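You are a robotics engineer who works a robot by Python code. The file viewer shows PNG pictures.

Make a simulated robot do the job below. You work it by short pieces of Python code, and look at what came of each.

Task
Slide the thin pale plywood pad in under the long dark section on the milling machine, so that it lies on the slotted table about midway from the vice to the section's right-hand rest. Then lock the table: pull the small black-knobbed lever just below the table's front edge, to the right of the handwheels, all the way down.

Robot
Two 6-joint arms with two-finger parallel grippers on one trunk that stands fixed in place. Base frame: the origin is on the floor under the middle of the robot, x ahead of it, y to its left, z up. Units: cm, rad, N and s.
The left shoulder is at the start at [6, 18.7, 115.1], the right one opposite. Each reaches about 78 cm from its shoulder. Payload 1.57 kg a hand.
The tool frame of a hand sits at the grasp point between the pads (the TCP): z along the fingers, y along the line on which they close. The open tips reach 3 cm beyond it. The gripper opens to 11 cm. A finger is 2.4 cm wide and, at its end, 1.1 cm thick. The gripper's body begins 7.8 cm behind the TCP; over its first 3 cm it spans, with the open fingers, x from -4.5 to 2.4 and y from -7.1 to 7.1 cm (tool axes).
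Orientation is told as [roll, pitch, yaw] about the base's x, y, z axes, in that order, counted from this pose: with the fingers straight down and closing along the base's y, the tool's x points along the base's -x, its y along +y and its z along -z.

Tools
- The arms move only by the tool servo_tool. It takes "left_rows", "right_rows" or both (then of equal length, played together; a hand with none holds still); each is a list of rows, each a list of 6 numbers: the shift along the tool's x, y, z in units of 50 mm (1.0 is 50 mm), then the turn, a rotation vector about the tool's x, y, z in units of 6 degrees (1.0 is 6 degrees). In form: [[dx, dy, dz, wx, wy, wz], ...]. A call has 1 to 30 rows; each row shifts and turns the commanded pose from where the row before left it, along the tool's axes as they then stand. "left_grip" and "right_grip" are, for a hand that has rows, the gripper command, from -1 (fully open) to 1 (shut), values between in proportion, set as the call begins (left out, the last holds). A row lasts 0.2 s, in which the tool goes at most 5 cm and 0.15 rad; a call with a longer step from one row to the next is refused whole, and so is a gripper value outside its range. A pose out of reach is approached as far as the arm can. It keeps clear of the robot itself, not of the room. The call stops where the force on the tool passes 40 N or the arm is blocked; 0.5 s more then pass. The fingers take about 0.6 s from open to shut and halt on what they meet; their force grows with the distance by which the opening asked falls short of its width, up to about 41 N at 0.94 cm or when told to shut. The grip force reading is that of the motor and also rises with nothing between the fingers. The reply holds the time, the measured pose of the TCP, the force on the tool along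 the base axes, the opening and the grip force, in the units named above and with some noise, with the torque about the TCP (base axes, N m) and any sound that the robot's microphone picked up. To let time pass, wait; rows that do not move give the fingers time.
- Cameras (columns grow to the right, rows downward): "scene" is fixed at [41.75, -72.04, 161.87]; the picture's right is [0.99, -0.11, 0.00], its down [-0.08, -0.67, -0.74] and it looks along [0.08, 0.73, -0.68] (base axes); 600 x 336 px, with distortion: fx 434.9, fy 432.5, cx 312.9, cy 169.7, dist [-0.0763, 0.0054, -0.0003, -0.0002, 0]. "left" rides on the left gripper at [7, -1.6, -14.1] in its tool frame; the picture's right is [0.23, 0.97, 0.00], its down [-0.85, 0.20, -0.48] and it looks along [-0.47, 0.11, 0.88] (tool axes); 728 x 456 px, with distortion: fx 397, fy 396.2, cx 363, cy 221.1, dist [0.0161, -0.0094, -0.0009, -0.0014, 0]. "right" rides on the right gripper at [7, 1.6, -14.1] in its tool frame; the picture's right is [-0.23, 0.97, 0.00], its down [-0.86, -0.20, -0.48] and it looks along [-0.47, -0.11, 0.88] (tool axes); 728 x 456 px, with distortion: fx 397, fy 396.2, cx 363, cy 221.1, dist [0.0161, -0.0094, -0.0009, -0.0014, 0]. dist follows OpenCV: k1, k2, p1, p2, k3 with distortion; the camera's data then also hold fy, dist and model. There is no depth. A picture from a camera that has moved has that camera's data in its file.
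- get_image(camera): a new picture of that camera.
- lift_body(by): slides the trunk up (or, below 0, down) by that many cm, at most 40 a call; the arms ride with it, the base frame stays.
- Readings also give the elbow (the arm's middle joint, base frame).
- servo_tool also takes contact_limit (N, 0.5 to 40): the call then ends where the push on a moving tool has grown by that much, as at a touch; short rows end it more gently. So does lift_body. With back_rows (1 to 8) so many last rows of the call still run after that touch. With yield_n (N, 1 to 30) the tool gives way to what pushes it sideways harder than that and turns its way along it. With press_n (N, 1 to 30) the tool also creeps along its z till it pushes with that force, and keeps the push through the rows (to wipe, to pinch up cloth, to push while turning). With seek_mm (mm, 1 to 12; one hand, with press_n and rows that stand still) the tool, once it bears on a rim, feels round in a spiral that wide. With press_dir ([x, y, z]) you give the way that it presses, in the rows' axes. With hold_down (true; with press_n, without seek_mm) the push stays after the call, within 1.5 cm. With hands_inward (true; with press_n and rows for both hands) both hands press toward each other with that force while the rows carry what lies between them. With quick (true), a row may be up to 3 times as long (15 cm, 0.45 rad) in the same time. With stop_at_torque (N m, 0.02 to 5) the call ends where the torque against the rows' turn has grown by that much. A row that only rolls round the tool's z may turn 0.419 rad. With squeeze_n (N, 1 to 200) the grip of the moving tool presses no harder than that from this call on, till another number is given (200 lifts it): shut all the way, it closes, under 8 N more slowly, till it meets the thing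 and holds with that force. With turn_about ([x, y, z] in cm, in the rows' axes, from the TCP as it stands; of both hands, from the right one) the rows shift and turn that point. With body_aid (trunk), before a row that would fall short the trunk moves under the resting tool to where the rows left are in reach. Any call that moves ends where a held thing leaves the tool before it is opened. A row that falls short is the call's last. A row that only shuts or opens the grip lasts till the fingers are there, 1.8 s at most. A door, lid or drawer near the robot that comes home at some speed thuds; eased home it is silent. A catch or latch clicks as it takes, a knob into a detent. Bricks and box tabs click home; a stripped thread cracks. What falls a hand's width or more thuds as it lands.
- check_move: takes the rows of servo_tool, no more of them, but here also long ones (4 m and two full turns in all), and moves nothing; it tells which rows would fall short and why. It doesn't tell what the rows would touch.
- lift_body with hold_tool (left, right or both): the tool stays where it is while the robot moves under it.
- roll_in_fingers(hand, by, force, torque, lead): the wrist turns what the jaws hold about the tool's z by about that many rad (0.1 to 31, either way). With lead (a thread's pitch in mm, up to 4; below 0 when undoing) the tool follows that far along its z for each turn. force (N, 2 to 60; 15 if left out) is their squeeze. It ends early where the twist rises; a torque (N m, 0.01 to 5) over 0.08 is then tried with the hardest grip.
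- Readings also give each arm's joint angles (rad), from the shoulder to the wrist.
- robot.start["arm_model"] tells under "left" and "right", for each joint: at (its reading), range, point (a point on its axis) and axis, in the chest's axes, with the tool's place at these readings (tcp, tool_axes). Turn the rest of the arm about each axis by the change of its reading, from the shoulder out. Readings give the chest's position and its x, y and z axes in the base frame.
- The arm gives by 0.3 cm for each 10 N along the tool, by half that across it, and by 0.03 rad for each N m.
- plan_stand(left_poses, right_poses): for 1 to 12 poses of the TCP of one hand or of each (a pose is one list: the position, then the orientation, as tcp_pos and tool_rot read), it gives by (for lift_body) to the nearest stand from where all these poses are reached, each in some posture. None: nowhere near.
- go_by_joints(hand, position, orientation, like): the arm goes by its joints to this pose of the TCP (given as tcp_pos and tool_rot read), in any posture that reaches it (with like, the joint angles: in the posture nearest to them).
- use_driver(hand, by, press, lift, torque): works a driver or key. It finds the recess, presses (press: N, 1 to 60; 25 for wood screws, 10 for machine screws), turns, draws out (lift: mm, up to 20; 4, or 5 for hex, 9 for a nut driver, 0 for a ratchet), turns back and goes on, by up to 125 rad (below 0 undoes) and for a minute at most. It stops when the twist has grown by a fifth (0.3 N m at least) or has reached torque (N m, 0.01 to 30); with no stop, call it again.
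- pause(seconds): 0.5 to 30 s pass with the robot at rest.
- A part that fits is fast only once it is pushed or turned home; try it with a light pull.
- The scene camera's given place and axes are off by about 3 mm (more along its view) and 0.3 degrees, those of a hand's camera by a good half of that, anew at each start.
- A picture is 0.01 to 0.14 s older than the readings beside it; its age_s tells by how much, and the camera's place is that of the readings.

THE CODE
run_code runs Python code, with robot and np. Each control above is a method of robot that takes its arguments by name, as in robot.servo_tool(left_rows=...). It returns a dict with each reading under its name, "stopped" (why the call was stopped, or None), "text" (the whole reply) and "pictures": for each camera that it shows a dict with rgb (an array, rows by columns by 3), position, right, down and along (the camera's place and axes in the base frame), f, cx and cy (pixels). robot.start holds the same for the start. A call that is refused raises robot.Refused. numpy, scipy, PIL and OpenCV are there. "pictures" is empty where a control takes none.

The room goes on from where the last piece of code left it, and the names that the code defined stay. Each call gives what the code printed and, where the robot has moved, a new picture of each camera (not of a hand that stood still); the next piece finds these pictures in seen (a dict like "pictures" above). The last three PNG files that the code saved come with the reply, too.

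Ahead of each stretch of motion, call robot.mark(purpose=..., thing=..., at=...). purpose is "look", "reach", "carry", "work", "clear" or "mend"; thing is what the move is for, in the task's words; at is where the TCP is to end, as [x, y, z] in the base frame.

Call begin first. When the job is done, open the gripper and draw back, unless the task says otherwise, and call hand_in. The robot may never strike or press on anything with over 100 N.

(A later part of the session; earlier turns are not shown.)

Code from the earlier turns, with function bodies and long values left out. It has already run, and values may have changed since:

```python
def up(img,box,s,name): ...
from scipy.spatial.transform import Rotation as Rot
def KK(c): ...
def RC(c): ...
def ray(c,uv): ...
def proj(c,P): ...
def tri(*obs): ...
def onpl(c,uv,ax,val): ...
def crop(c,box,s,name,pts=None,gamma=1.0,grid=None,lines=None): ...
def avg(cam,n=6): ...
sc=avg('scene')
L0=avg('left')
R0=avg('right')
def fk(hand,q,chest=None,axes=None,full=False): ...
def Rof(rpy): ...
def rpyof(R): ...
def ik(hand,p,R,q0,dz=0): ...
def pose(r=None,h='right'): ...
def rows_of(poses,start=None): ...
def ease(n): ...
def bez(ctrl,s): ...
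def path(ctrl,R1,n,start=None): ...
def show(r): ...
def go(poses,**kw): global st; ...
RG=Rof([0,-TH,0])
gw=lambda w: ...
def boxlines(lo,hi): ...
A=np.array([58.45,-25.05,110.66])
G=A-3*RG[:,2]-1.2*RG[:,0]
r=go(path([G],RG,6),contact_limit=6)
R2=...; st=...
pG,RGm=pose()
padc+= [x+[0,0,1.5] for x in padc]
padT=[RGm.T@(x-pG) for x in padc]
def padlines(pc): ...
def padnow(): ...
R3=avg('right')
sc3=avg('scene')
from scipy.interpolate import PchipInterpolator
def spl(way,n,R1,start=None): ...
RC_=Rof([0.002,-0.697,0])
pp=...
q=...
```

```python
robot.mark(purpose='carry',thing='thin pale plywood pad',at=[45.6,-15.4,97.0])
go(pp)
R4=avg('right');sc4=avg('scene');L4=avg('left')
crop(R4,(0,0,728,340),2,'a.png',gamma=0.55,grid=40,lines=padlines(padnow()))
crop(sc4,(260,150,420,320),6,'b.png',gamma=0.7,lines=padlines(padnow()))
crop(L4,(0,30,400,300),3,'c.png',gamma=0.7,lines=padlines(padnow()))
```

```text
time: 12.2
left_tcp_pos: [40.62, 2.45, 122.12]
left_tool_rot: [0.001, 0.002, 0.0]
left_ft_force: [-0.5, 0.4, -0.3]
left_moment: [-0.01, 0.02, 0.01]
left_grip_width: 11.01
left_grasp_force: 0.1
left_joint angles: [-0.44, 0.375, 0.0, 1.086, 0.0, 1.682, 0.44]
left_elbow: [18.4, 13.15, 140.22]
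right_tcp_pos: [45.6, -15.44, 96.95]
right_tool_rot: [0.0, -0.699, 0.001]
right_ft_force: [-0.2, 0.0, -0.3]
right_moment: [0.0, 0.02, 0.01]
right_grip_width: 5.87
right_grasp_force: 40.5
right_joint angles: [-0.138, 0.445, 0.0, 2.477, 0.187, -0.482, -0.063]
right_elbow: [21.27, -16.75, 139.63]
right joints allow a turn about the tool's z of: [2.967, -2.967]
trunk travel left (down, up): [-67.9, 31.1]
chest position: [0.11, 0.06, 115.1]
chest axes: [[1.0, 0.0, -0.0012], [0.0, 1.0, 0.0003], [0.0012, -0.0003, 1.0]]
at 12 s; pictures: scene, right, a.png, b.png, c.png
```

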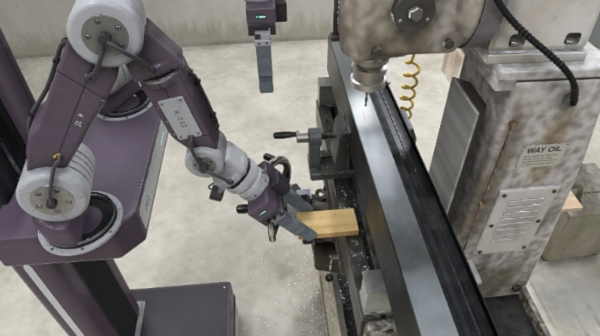

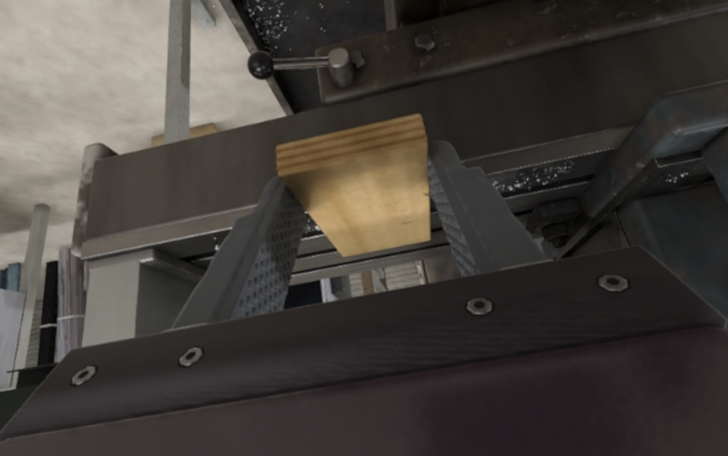

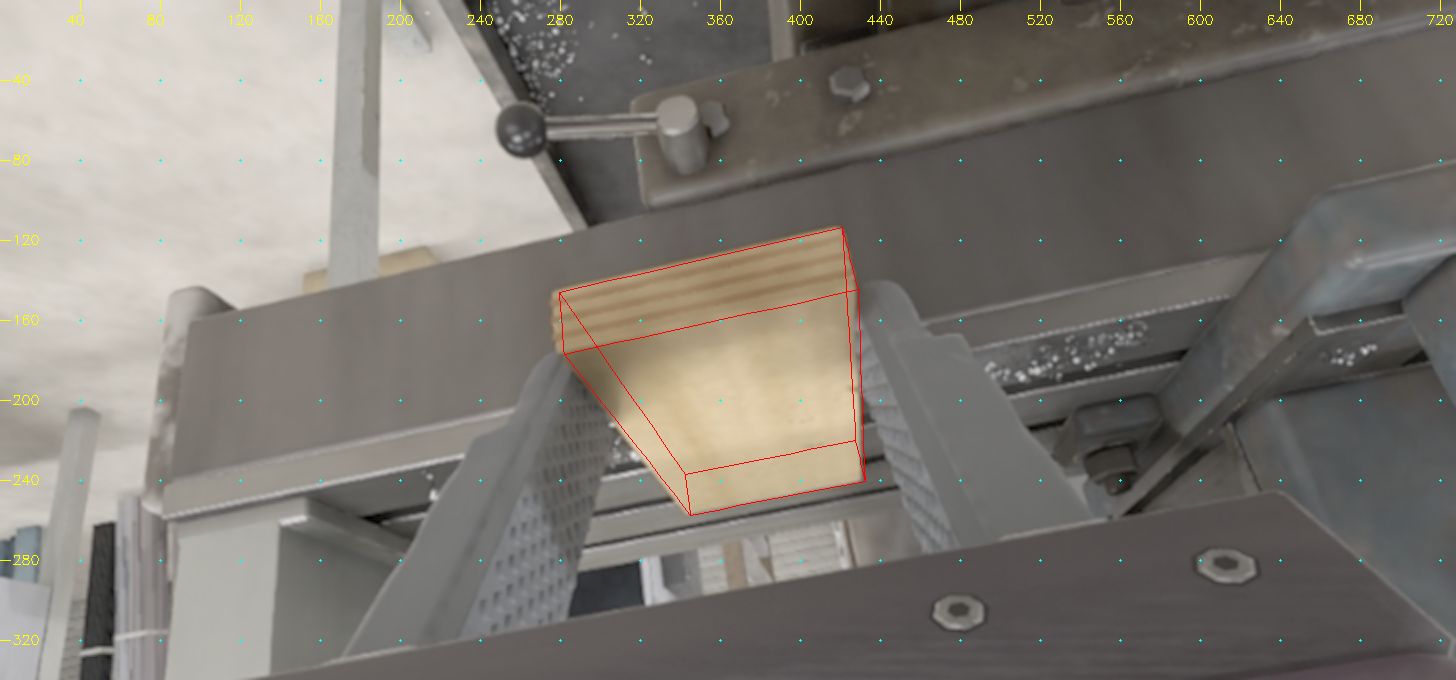

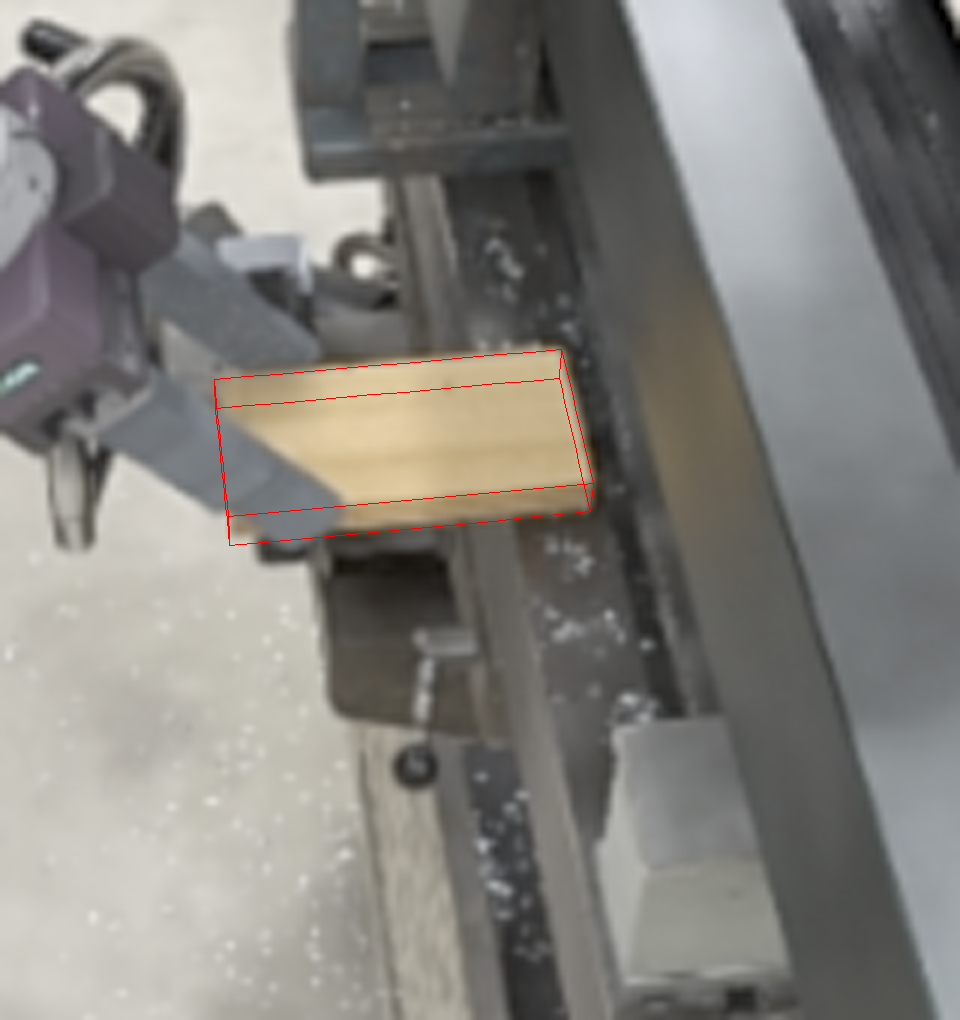

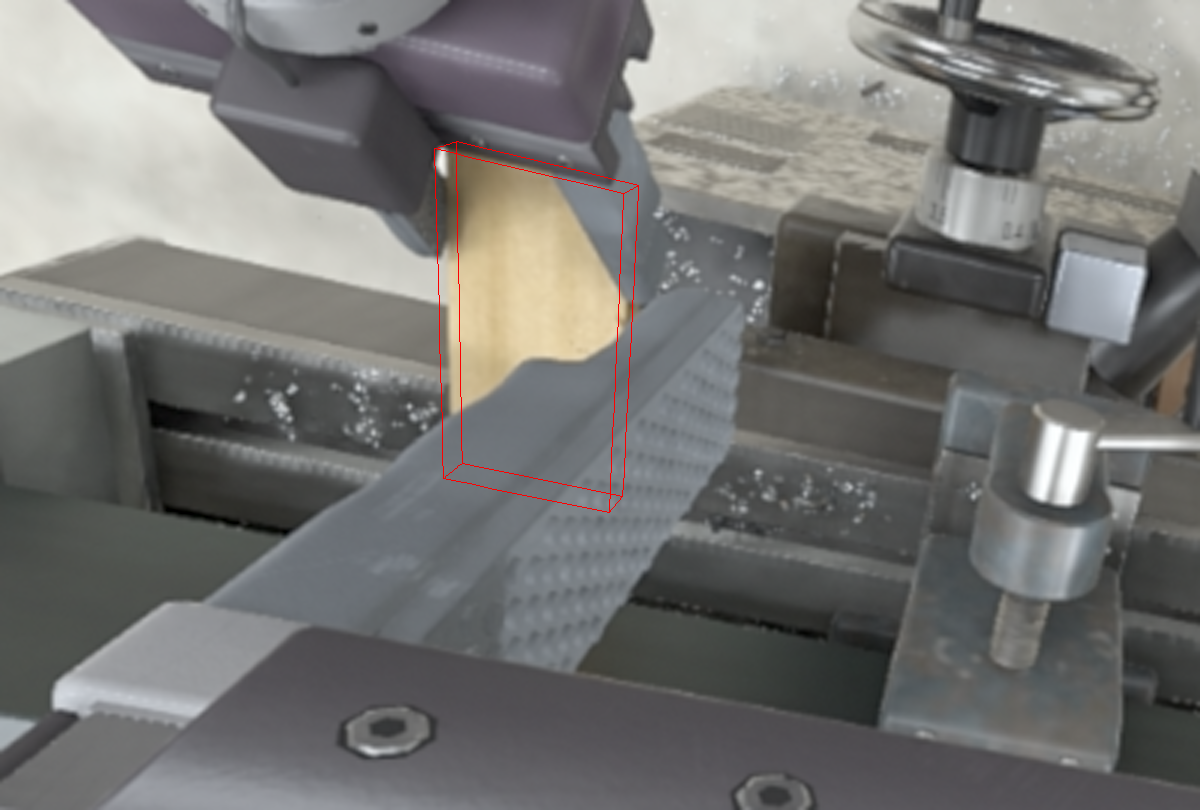

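```python
print('table top corner',tri((R4,(82.5,259.5)),(R0,(387,231.5))))
print('table low corner',tri((R4,(95,160.5)),(R0,(384.5,207.5)),(L0,(46,110))))
print('rest foot',tri((R4,(153.5,249.5)),(L0,(45,141)),(R0,(422,226.5))))
print('chip',tri((R4,(217,247)),(L0,(80.5,162.7)),(R0,(447.3,232.5))))
print('top edge',[onpl(R4,u,0,54.55) for u in [(82.5,259.5),(225,232),(490,177),(614,148.5)]])
print('back edge',[onpl(R4,u,2,92.4) for u in [(290,284),(425,258),(449,253)]])
print('vice lug',[onpl(R4,u,2,92.4) for u in [(537,203),(578,197)]])
print('knob',tri((sc,(328.8,277.5)),(L0,(172.5,106.5)),(R0,(471.3,164.5)),(R4,(260.5,64.7))))
crop(R4,(230,20,390,110),8,'a.png',gamma=0.6,grid=10)
crop(sc4,(310,240,360,290),16,'b.png',gamma=0.6,grid=5)
crop(L0,(155,90,235,150),12,'c.png',gamma=0.7,grid=10)
```

```text
table top corner (array([ 54.28, -36.14,  92.72]), array([0.11, 0.11]))
table low corner (array([ 54.42, -36.06,  84.53]), array([0.25, 0.07, 0.25]))
rest foot (array([ 54.7 , -30.91,  92.74]), array([0.31, 0.3 , 0.01]))
chip (array([ 56.61, -27.39,  92.68]), array([0.26, 0.28, 0.02]))
top edge [array([ 54.55, -36.54,  92.51]), array([ 54.55, -25.96,  92.66]), array([54.55, -8.24, 92.69]), array([54.55, -0.75, 92.54])]
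back edge [array([ 71.7, -27.5,  92.4]), array([ 71.62, -12.79,  92.4 ]), array([ 71.46, -10.3 ,  92.4 ])]
vice lug [array([61.8 , -3.63, 92.4 ]), array([62.31, -0.37, 92.4 ])]
knob (array([ 50.83, -20.97,  83.06]), array([0.22, 0.18, 0.02, 0.3 ]))
at 12 s; pictures: a.png, b.png, c.png
```

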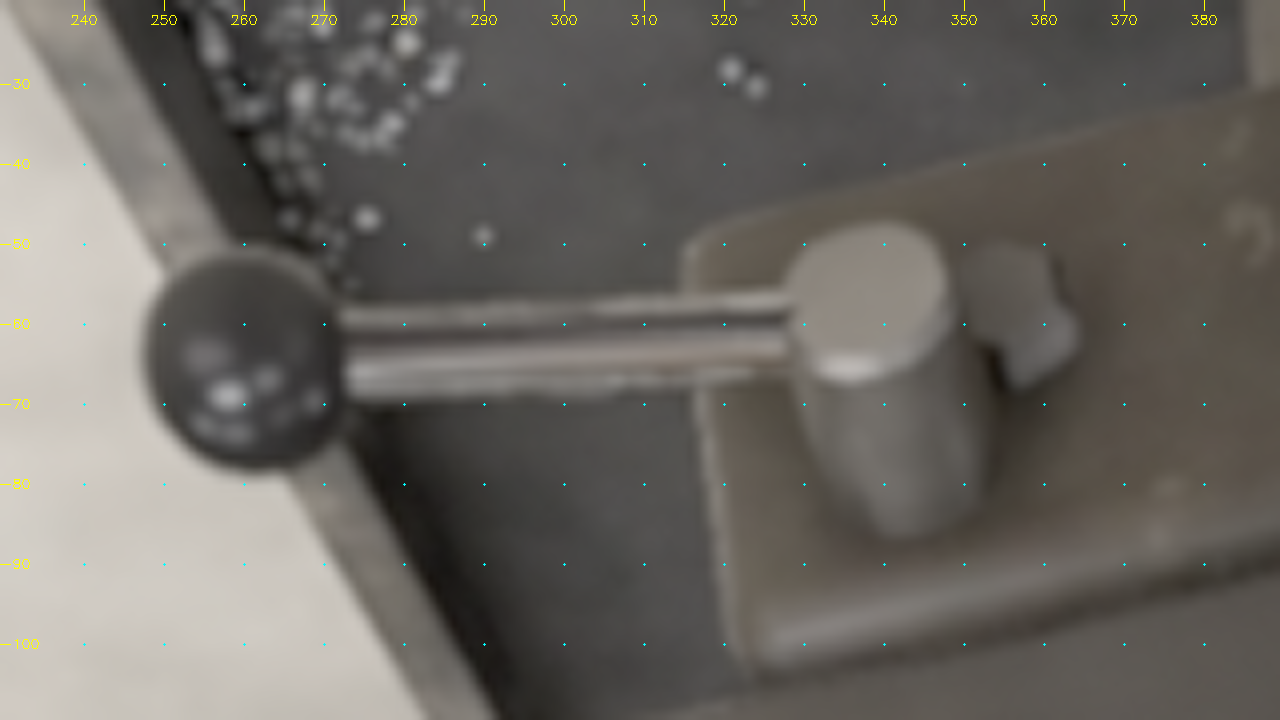

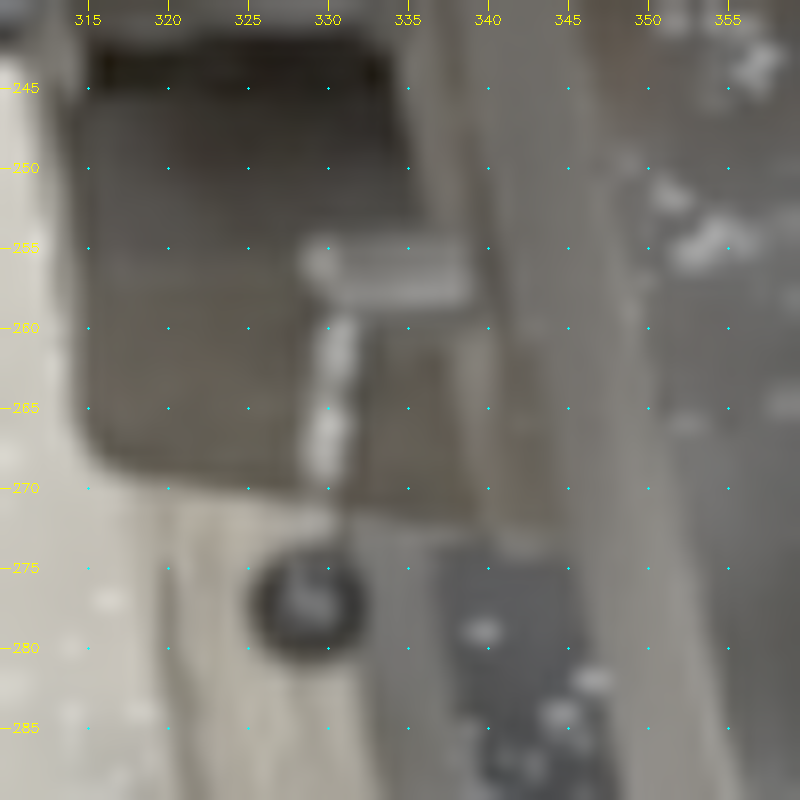

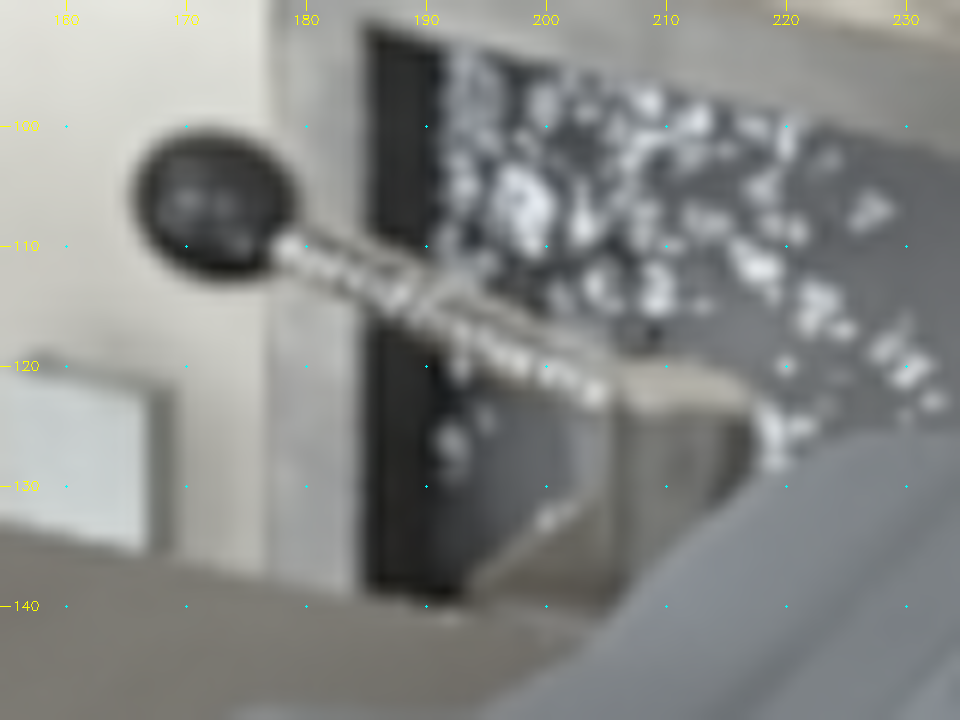

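```python
print('hub front',tri((R4,(338,57)),(sc4,(329.3,256.2)),(L0,(211,121.7))))
robot.mark(purpose='carry',thing='thin pale plywood pad',at=[57.65,-15.4,95.8])
r=go(path([(47.5,-15.4,96.2),(51,-15.4,96.2),(55.0,-15.4,96.15)],RC_,9))
if not r['stopped']:
    p,R=pose()
    r=go([(p+np.array([0.1,0,-0.1])*(i+1),RC_) for i in range(8)],contact_limit=2.5)
R5=avg('right');sc5=avg('scene')
crop(R5,(0,0,728,340),2,'a.png',gamma=0.55,grid=40,lines=padlines(padnow()))
crop(sc5,(260,150,420,320),6,'b.png',gamma=0.7)
```

```text
hub front (array([ 51.61, -15.84,  83.36]), array([0.37, 0.33, 0.13]))
time: 14.3
left_tcp_pos: [40.61, 2.44, 122.13]
left_tool_rot: [0.001, 0.002, 0.0]
left_ft_force: [0.6, 0.6, -0.1]
left_moment: [-0.01, -0.02, -0.01]
left_grip_width: 11.01
left_grasp_force: 0.1
left_joint angles: [-0.442, 0.374, 0.0, 1.087, 0.0, 1.681, 0.44]
left_elbow: [18.25, 13.2, 140.45]
right_tcp_pos: [54.99, -15.28, 96.2]
right_tool_rot: [0.0, -0.696, 0.004]
right_ft_force: [0.4, 0.6, 0.1]
right_moment: [0.03, 0.05, 0.04]
right_grip_width: 5.87
right_grasp_force: 40.6
right_joint angles: [-0.101, 0.632, 0.0, 2.065, 0.246, -0.258, -0.164]
right_elbow: [25.1, -16.88, 136.33]
right joints allow a turn about the tool's z of: [3.142, -2.793]
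trunk travel left (down, up): [-67.9, 31.1]
chest position: [0.15, 0.06, 115.1]
chest axes: [[1.0, 0.0, -0.0016], [0.0, 1.0, 0.0004], [0.0016, -0.0004, 1.0]]
time: 16.0
left_tcp_pos: [40.6, 2.45, 122.13]
left_tool_rot: [0.001, 0.002, 0.0]
left_ft_force: [-0.1, 0.5, -0.1]
left_moment: [-0.01, 0.02, -0.01]
left_grip_width: 11.01
left_grasp_force: 0.1
left_joint angles: [-0.442, 0.374, 0.0, 1.087, 0.0, 1.681, 0.44]
left_elbow: [18.11, 13.04, 140.4]
right_tcp_pos: [55.41, -15.28, 95.72]
right_tool_rot: [0.002, -0.699, 0.004]
right_ft_force: [-0.1, 0.2, 0.2]
right_moment: [0.02, -0.01, 0.02]
right_grip_width: 5.87
right_grasp_force: 40.6
right_joint angles: [-0.099, 0.649, 0.0, 2.047, 0.241, -0.258, -0.159]
right_elbow: [25.79, -17.14, 135.61]
right joints allow a turn about the tool's z of: [3.142, -2.793]
trunk travel left (down, up): [-67.9, 31.1]
chest position: [0.13, 0.06, 115.1]
chest axes: [[1.0, 0.0, -0.0014], [0.0, 1.0, 0.0003], [0.0014, -0.0003, 1.0]]
stopped in row 6 (right hand): the force on the tool changed by as much as was asked; the commanded pose now lies on the row's line, as far along as the tool got
at 16 s; pictures: scene, right, a.png, b.png
```

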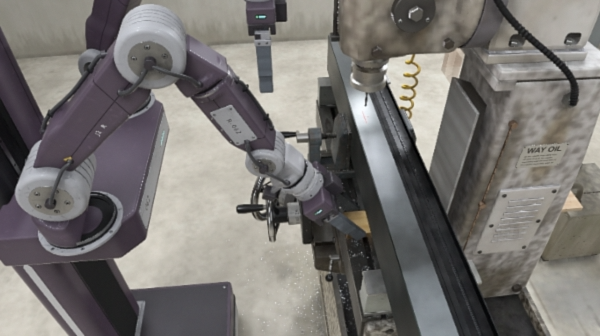

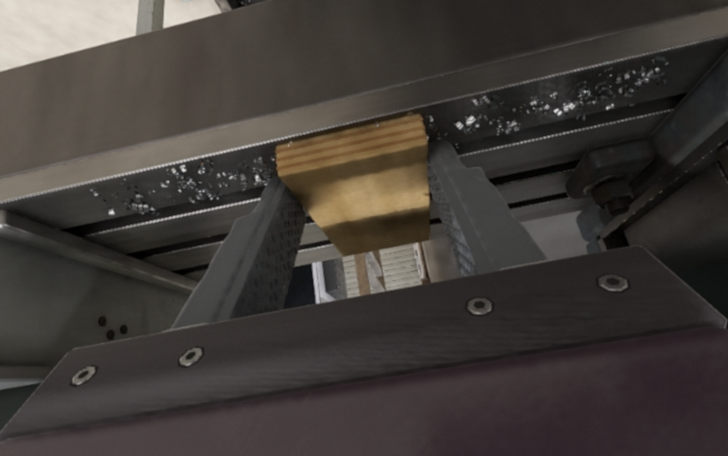

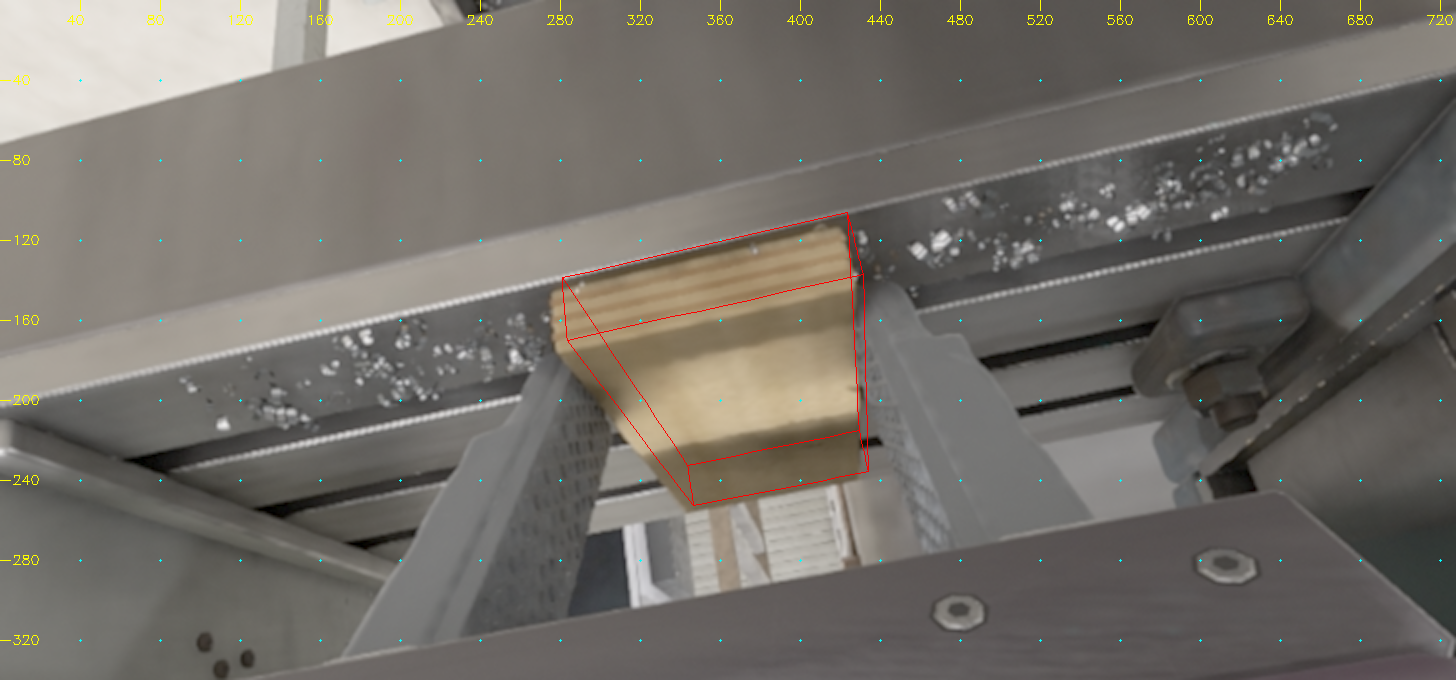

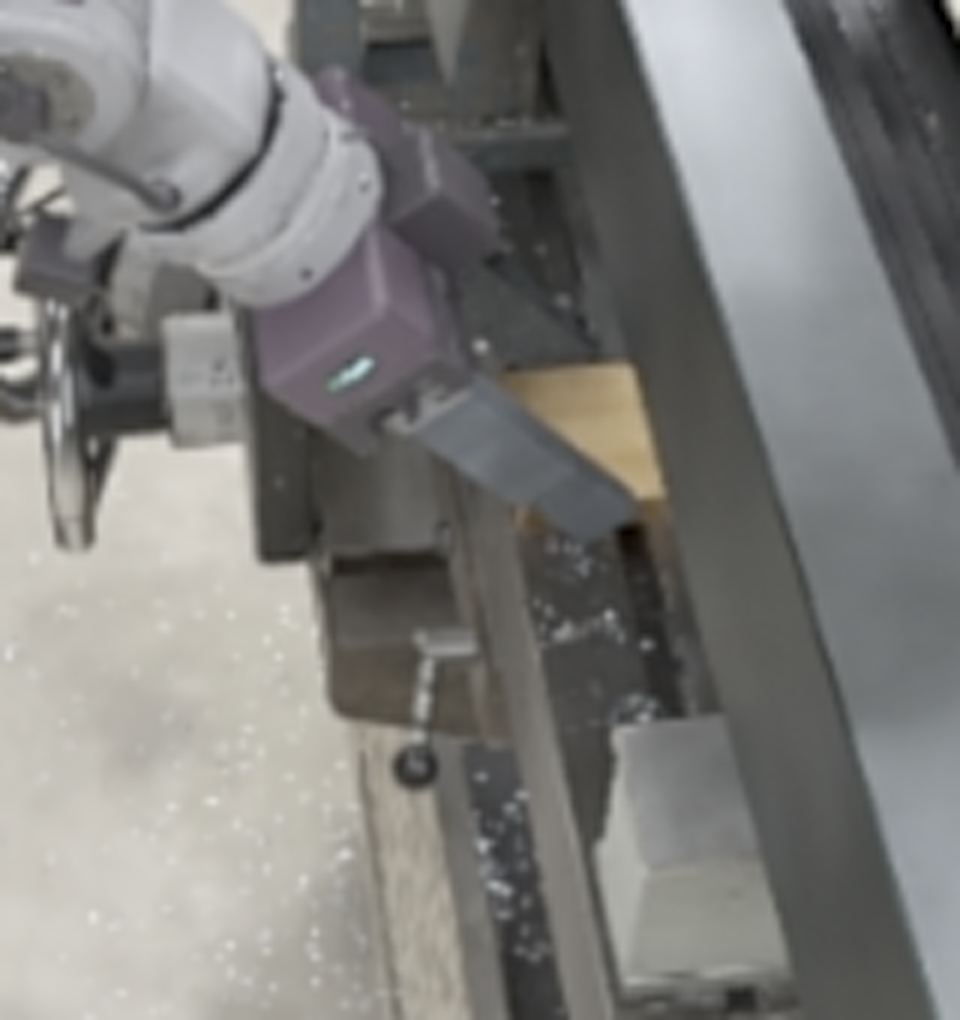

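```python
r=robot.get_image(camera='right');print(r.keys());print(r['text']);print(R5['position'],st['pictures']['right']['position'],r['pictures']['right']['position'])
print('slots',[onpl(R5,u,2,92.5) for u in [(0,200),(728,37),(680,96),(672,110),(575,161),(570,167),(570,192),(560,198),(575,211)]])
print('rest foot',[onpl(R5,u,2,92.5) for u in [(10,210),(185,278)]],'vice',[onpl(R5,u,2,92.5) for u in [(686,93),(650,138),(588,148)]])
```

```text
dict_keys(['stopped', 'text', 'taken', 'pictures'])
taken
Traceback (most recent call last):
  File "code16", line 2, in <module>
    r=robot.get_image(camera='right');print(r.keys());print(r['text']);print(R5['position'],st['pictures']['right']['position'],r['pictures']['right']['position'])
                                                                                            ~~~~~~~~~~~~~~^^^^^^^^^
KeyError: 'right'
at 16 s; pictures: none, as the robot has not moved
```

```python
def tcp_from_cam(c):
    Mt=np.array([[-0.2283,0.9736,-0.0005],[-0.8558,-0.201,-0.4766],[-0.4642,-0.1084,0.8791]])
    R=RC(c).T@Mt; return c['position']-R@np.array([6.91,1.59,-14.22]),rpyof(R)
for c in (R2,R3,R4,R5,seen['right'],r['pictures']['right']): print(tcp_from_cam(c)[0],np.round(tcp_from_cam(c)[1]*1000))
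print('slots',[onpl(R5,u,2,92.5) for u in [(0,200),(728,37),(680,96),(672,110),(575,161),(570,167),(570,192),(560,198),(575,211)]])
print('rest foot',[onpl(R5,u,2,92.5) for u in [(10,210),(185,278)]],'vice',[onpl(R5,u,2,92.5) for u in [(686,93),(650,138),(588,148)]])
```

```text
[ 57.31 -24.95 113.78] [   1. -696.    5.]
[ 55.93 -24.58 115.68] [   0. -701.   -3.]
[ 45.64 -15.45  96.96] [  -1. -698.    3.]
[ 55.63 -15.44  95.93] [   0. -702.    4.]
[ 55.63 -15.44  95.93] [   0. -702.    4.]
[ 55.63 -15.44  95.93] [   0. -702.    4.]
slots [array([ 54.49, -31.23,  92.5 ]), array([54.85, -0.78, 92.5 ]), array([58.39, -0.6 , 92.5 ]), array([59.54, -0.35, 92.5 ]), array([63.06, -3.77, 92.5 ]), array([63.76, -3.84, 92.5 ]), array([67.96, -2.57, 92.5 ]), array([68.75, -3.01, 92.5 ]), array([72.42, -0.84, 92.5 ])]
rest foot [array([ 55.41, -31.75,  92.5 ]), array([ 69.91, -32.13,  92.5 ])] vice [array([58.24, -0.42, 92.5 ]), array([62.13, -0.14, 92.5 ]), array([61.73, -3.51, 92.5 ])]
at 16 s; pictures: none, as the robot has not moved
```

```python
robot.mark(purpose='work',thing='thin pale plywood pad',at=[57.65,-15.4,95.8])
def rel(ds,R): return [[float(x) for x in np.r_[R.T@np.array(d)/5,0,0,0]] for d in ds]
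s=np.diff(np.r_[0,ease(5)])
st=robot.servo_tool(right_rows=rel([np.array([2.15,0,0.0])*x for x in s],Rof([0,-0.699,0])),contact_limit=8);print(st['text'])
R6=avg('right');sc6=avg('scene')
crop(R6,(0,0,728,340),2,'a.png',gamma=0.55,grid=40)
crop(sc6,(260,150,420,320),6,'b.png',gamma=0.7)
```

```text
time: 17.4
left_tcp_pos: [40.57, 2.46, 122.13]
left_tool_rot: [0.001, 0.002, 0.0]
left_ft_force: [-0.5, -0.5, 0.5]
left_moment: [0.03, 0.0, 0.0]
left_grip_width: 11.01
left_grasp_force: 0.1
left_joint angles: [-0.44, 0.375, 0.0, 1.086, 0.0, 1.681, 0.44]
left_elbow: [18.4, 12.89, 140.6]
right_tcp_pos: [57.42, -15.38, 95.93]
right_tool_rot: [0.003, -0.695, 0.003]
right_ft_force: [-2.3, -0.1, 3.7]
right_moment: [-0.03, 0.08, 0.05]
right_grip_width: 5.87
right_grasp_force: 40.8
right_joint angles: [-0.094, 0.695, 0.0, 1.943, 0.297, -0.199, -0.222]
right_elbow: [26.67, -16.57, 134.93]
right joints allow a turn about the tool's z of: [3.316, -2.793]
trunk travel left (down, up): [-67.9, 31.1]
chest position: [0.17, -0.09, 115.08]
chest axes: [[1.0, 0.0, -0.0008], [0.0, 1.0, 0.0002], [0.0008, -0.0002, 1.0]]
at 17 s; pictures: scene, right, a.png, b.png
```

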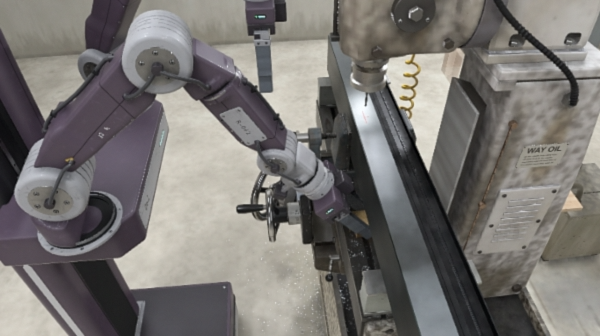

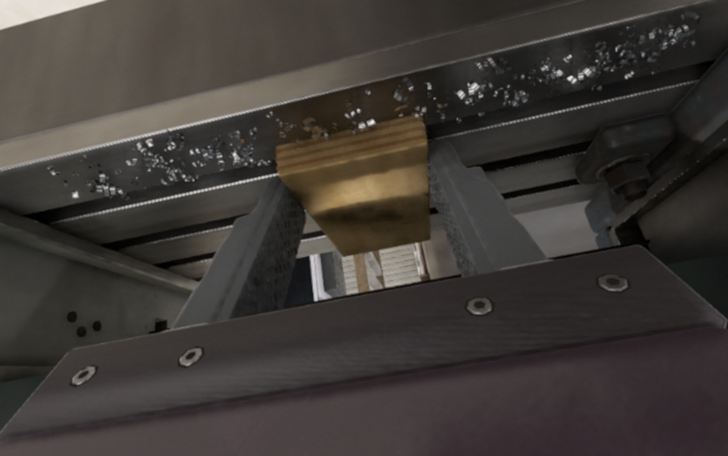

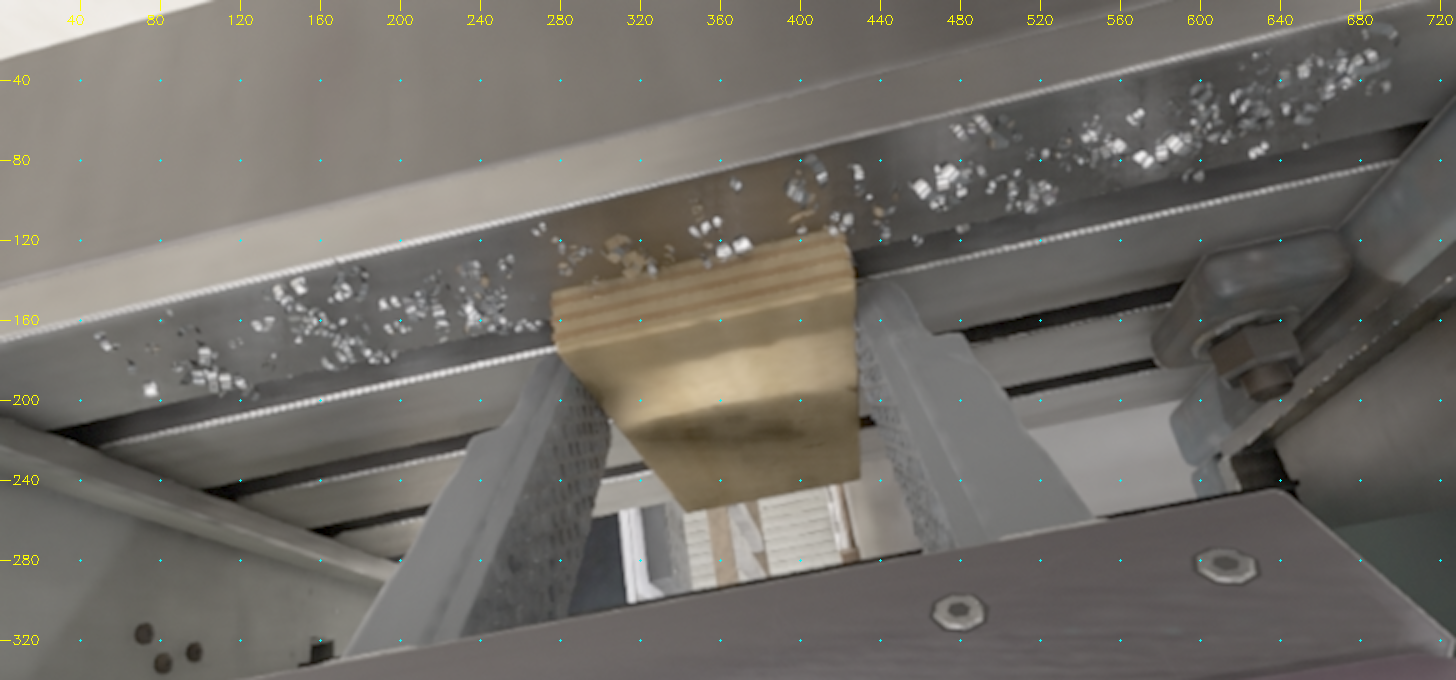

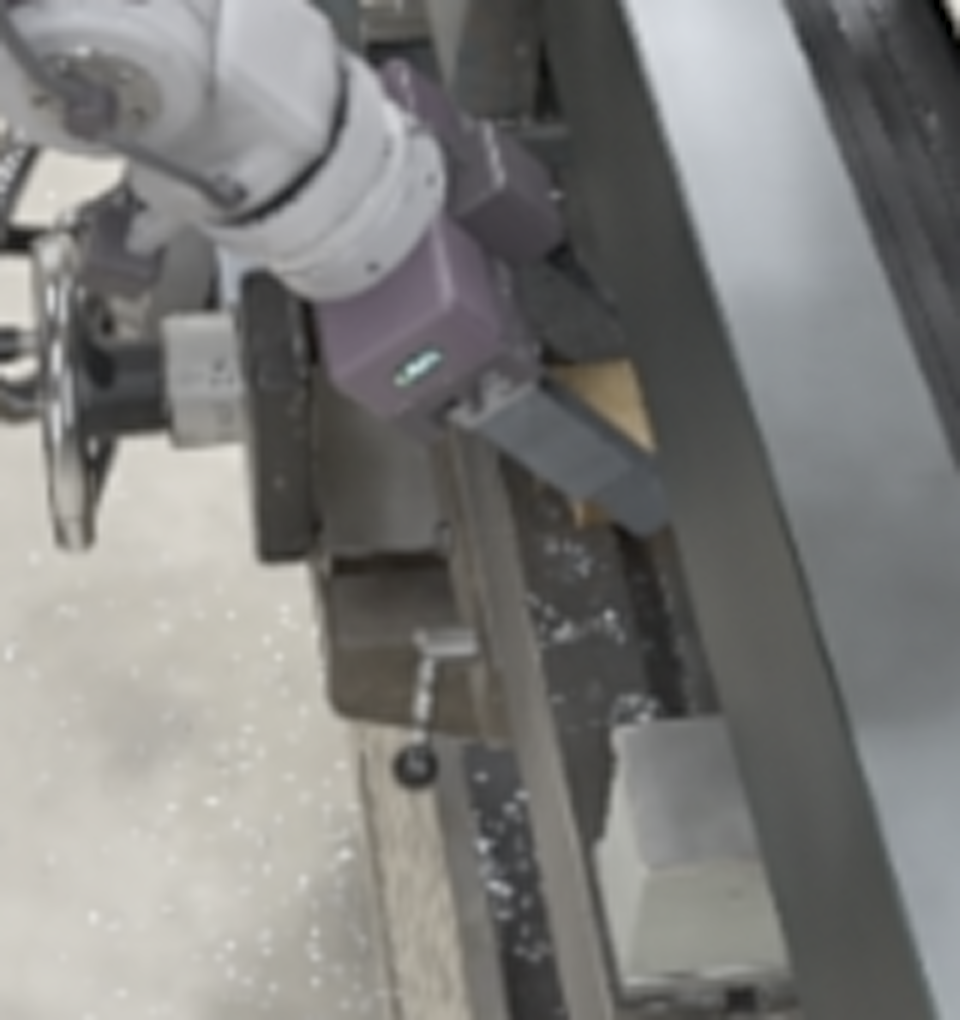

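```python
print('pad',[onpl(R6,u,2,92.6) for u in [(276,146.5),(421,114.5)]],[onpl(R6,u,2,94.1) for u in [(343,256),(430,239.5)]])
HUB=np.array([50.85,-15.8,83.3]);LR=5.16
def knob(phi): return HUB+LR*np.array([0,-np.cos(phi),-np.sin(phi)])
def Rlev(phi,th,sign=1):
    z=np.array([np.sin(th),0,-np.cos(th)]);rod=np.array([0.21,np.cos(phi),np.sin(phi)])
    y=np.cross(rod,z);y/=np.linalg.norm(y);y*=sign
    return np.array([np.cross(y,z),y,z]).T
for th in (28,32,35,40):
    print(th);q=st['right_joint angles']
    for ph,back in ((3,5),(3,0),(30,0),(60,0),(90,0),(90,5)):
        R=Rlev(np.radians(ph),np.radians(th));p=knob(np.radians(ph))-(2.0+back)*R[:,2]
        q,e=ik('right',p,R,q);print('  ',ph,back,p,q,round(e,2),'y',R[:,1],'cam',p+R@[7,1.6,-14.1])
```

```text
pad [array([ 56.76, -18.44,  92.6 ]), array([ 56.84, -12.24,  92.6 ])] [array([ 68.78, -18.42,  94.1 ]), array([ 68.88, -12.38,  94.1 ])]
28
   3 5 [ 47.56 -20.95  89.21] [ 0.07  0.72  0.    2.19 -0.13 -0.26 -1.3 ] 0.0 y [-0.86  0.21 -0.46] cam [ 38.29 -27.47 100.25]
   3 0 [ 49.91 -20.95  84.8 ] [ 0.07  0.9   0.    2.05 -0.11 -0.29 -1.32] 0.0 y [-0.86  0.21 -0.46] cam [ 40.64 -27.47  95.83]
   30 0 [ 49.91 -20.27  82.49] [ 0.05  0.98  0.    2.02 -0.06 -0.34 -1.1 ] 0.0 y [-0.79  0.44 -0.42] cam [ 39.32 -25.87  92.83]
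   60 0 [ 49.91 -18.38  80.6 ] [-0.01  1.04  0.    1.99  0.01 -0.37 -0.7 ] 0.0 y [-0.57  0.76 -0.3 ] cam [ 37.66 -21.67  90.05]
   90 0 [ 49.91 -15.8   79.91] [-0.09  1.07  0.    1.97  0.11 -0.38 -0.03] 0.0 y [-0.  1. -0.] cam [ 37.11 -14.2   89.07]
   90 5 [ 47.56 -15.8   84.32] [-0.1   0.89  0.    2.14  0.12 -0.38 -0.03] 0.0 y [-0.  1. -0.] cam [ 34.76 -14.2   93.48]
32
   3 5 [ 47.14 -20.95  88.97] [ 0.08  0.74  0.    2.27 -0.1  -0.42 -1.34] 0.0 y [-0.83  0.2  -0.52] cam [ 37.14 -27.49  99.34]
   3 0 [ 49.79 -20.95  84.73] [ 0.07  0.92  0.    2.11 -0.09 -0.44 -1.35] 0.0 y [-0.83  0.2  -0.52] cam [ 39.79 -27.49  95.1 ]
   30 0 [ 49.79 -20.27  82.42] [ 0.05  1.    0.    2.07 -0.06 -0.49 -1.09] 0.0 y [-0.75  0.46 -0.47] cam [ 38.41 -25.77  91.93]
   60 0 [ 49.79 -18.38  80.53] [-0.01  1.06  0.    2.04  0.01 -0.52 -0.67] 0.0 y [-0.52  0.79 -0.33] cam [ 36.81 -21.44  89.04]
   90 0 [ 49.79 -15.8   79.84] [-0.1   1.09  0.    2.02  0.1  -0.52 -0.01] 0.0 y [-0.  1. -0.] cam [ 36.38 -14.2   88.08]
   90 5 [ 47.14 -15.8   84.08] [-0.1   0.92  0.    2.21  0.11 -0.54 -0.  ] 0.0 y [-0.  1. -0.] cam [ 33.73 -14.2   92.32]
35
   3 5 [ 46.83 -20.95  88.76] [ 0.08  0.76  0.    2.32 -0.09 -0.55 -1.36] 0.0 y [-0.8   0.2  -0.56] cam [ 36.33 -27.5   98.62]
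   3 0 [ 49.7  -20.95  84.67] [ 0.07  0.93  0.    2.15 -0.08 -0.55 -1.36] 0.0 y [-0.8   0.2  -0.56] cam [ 39.19 -27.5   94.52]
   30 0 [ 49.7  -20.27  82.36] [ 0.05  1.02  0.    2.11 -0.05 -0.59 -1.08] 0.0 y [-0.72  0.47 -0.51] cam [ 37.77 -25.71  91.22]
   60 0 [ 49.7  -18.38  80.47] [-0.01  1.08  0.    2.07  0.01 -0.62 -0.64] 0.0 y [-0.49  0.8  -0.34] cam [ 36.24 -21.29  88.25]
   90 0 [ 49.7  -15.8   79.78] [-0.1   1.11  0.    2.05  0.1  -0.63  0.  ] 0.0 y [-0.  1. -0.] cam [ 35.88 -14.2   87.31]
   90 5 [ 46.83 -15.8   83.87] [-0.11  0.95  0.    2.25  0.1  -0.67  0.01] 0.0 y [-0.  1. -0.] cam [ 33.01 -14.2   91.41]
40
   3 5 [ 46.35 -20.95  88.39] [ 0.09  0.81  0.    2.39 -0.08 -0.76 -1.39] 0.0 y [-0.75  0.19 -0.63] cam [ 35.06 -27.52  97.32]
   3 0 [ 49.56 -20.95  84.56] [ 0.08  0.97  0.    2.2  -0.08 -0.73 -1.38] 0.0 y [-0.75  0.19 -0.63] cam [ 38.27 -27.52  93.49]
   30 0 [ 49.56 -20.27  82.25] [ 0.05  1.06  0.    2.16 -0.05 -0.77 -1.07] 0.0 y [-0.67  0.49 -0.56] cam [ 36.82 -25.61  89.97]
   60 0 [ 49.56 -18.38  80.36] [-0.01  1.13  0.    2.12  0.01 -0.8  -0.61] 0.0 y [-0.44  0.82 -0.37] cam [ 35.4  -21.07  86.88]
   90 0 [ 49.56 -15.8   79.67] [-0.11  1.15  0.    2.09  0.09 -0.8   0.02] 0.0 y [-0.  1. -0.] cam [ 35.14 -14.2   85.97]
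   90 5 [ 46.35 -15.8   83.5 ] [-0.12  1.01  0.    2.3   0.1  -0.87  0.03] 0.0 y [-0.  1. -0.] cam [ 31.92 -14.2   89.8 ]
at 17 s; pictures: none, as the robot has not moved
```

```python
robot.mark(purpose='clear',thing='thin pale plywood pad',at=[51.0,-15.4,97.6])
st=robot.servo_tool(right_rows=[[0]*6],right_grip=gw(8));print(st['right_grip_width'],st['right_ft_force'],st['right_tcp_pos'])
if st['right_grip_width']>7.5:
    p,R=pose()
    go(path([p+[-2,0,1.5],(51.0,-15.4,97.6)],RC_,6))
R7=avg('right');sc7=avg('scene')
crop(R7,(0,0,728,340),2,'a.png',gamma=0.55,grid=40,lines=boxlines((56.8,-18.4,92.6),(68.8,-12.35,94.1)))
crop(sc7,(260,150,420,320),6,'b.png',gamma=0.6,grid=10)
crop(L0,(230,70,400,190),6,'c.png',gamma=0.6,grid=10)
```

```text
7.97 [0.3, 0.3, -0.3] [57.42, -15.42, 95.92]
time: 20.1
left_tcp_pos: [40.64, 2.44, 122.11]
left_tool_rot: [0.001, 0.002, 0.0]
left_ft_force: [0.0, -0.7, -0.1]
left_moment: [-0.03, 0.01, -0.02]
left_grip_width: 11.01
left_grasp_force: 0.0
left_joint angles: [-0.44, 0.377, 0.0, 1.084, 0.0, 1.682, 0.44]
left_elbow: [18.27, 12.52, 140.82]
right_tcp_pos: [51.18, -15.32, 97.6]
right_tool_rot: [0.001, -0.696, -0.006]
right_ft_force: [0.0, 0.4, -0.1]
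right_moment: [-0.01, 0.0, 0.02]
right_grip_width: 7.97
right_grasp_force: 0.0
right_joint angles: [-0.119, 0.517, 0.0, 2.238, 0.253, -0.318, -0.147]
right_elbow: [22.9, -16.63, 138.21]
right joints allow a turn about the tool's z of: [3.142, -2.793]
trunk travel left (down, up): [-67.9, 31.1]
chest position: [0.22, -0.09, 115.1]
chest axes: [[1.0, 0.0, -0.0013], [0.0, 1.0, 0.0003], [0.0013, -0.0003, 1.0]]
at 20 s; pictures: scene, right, a.png, b.png, c.png
```

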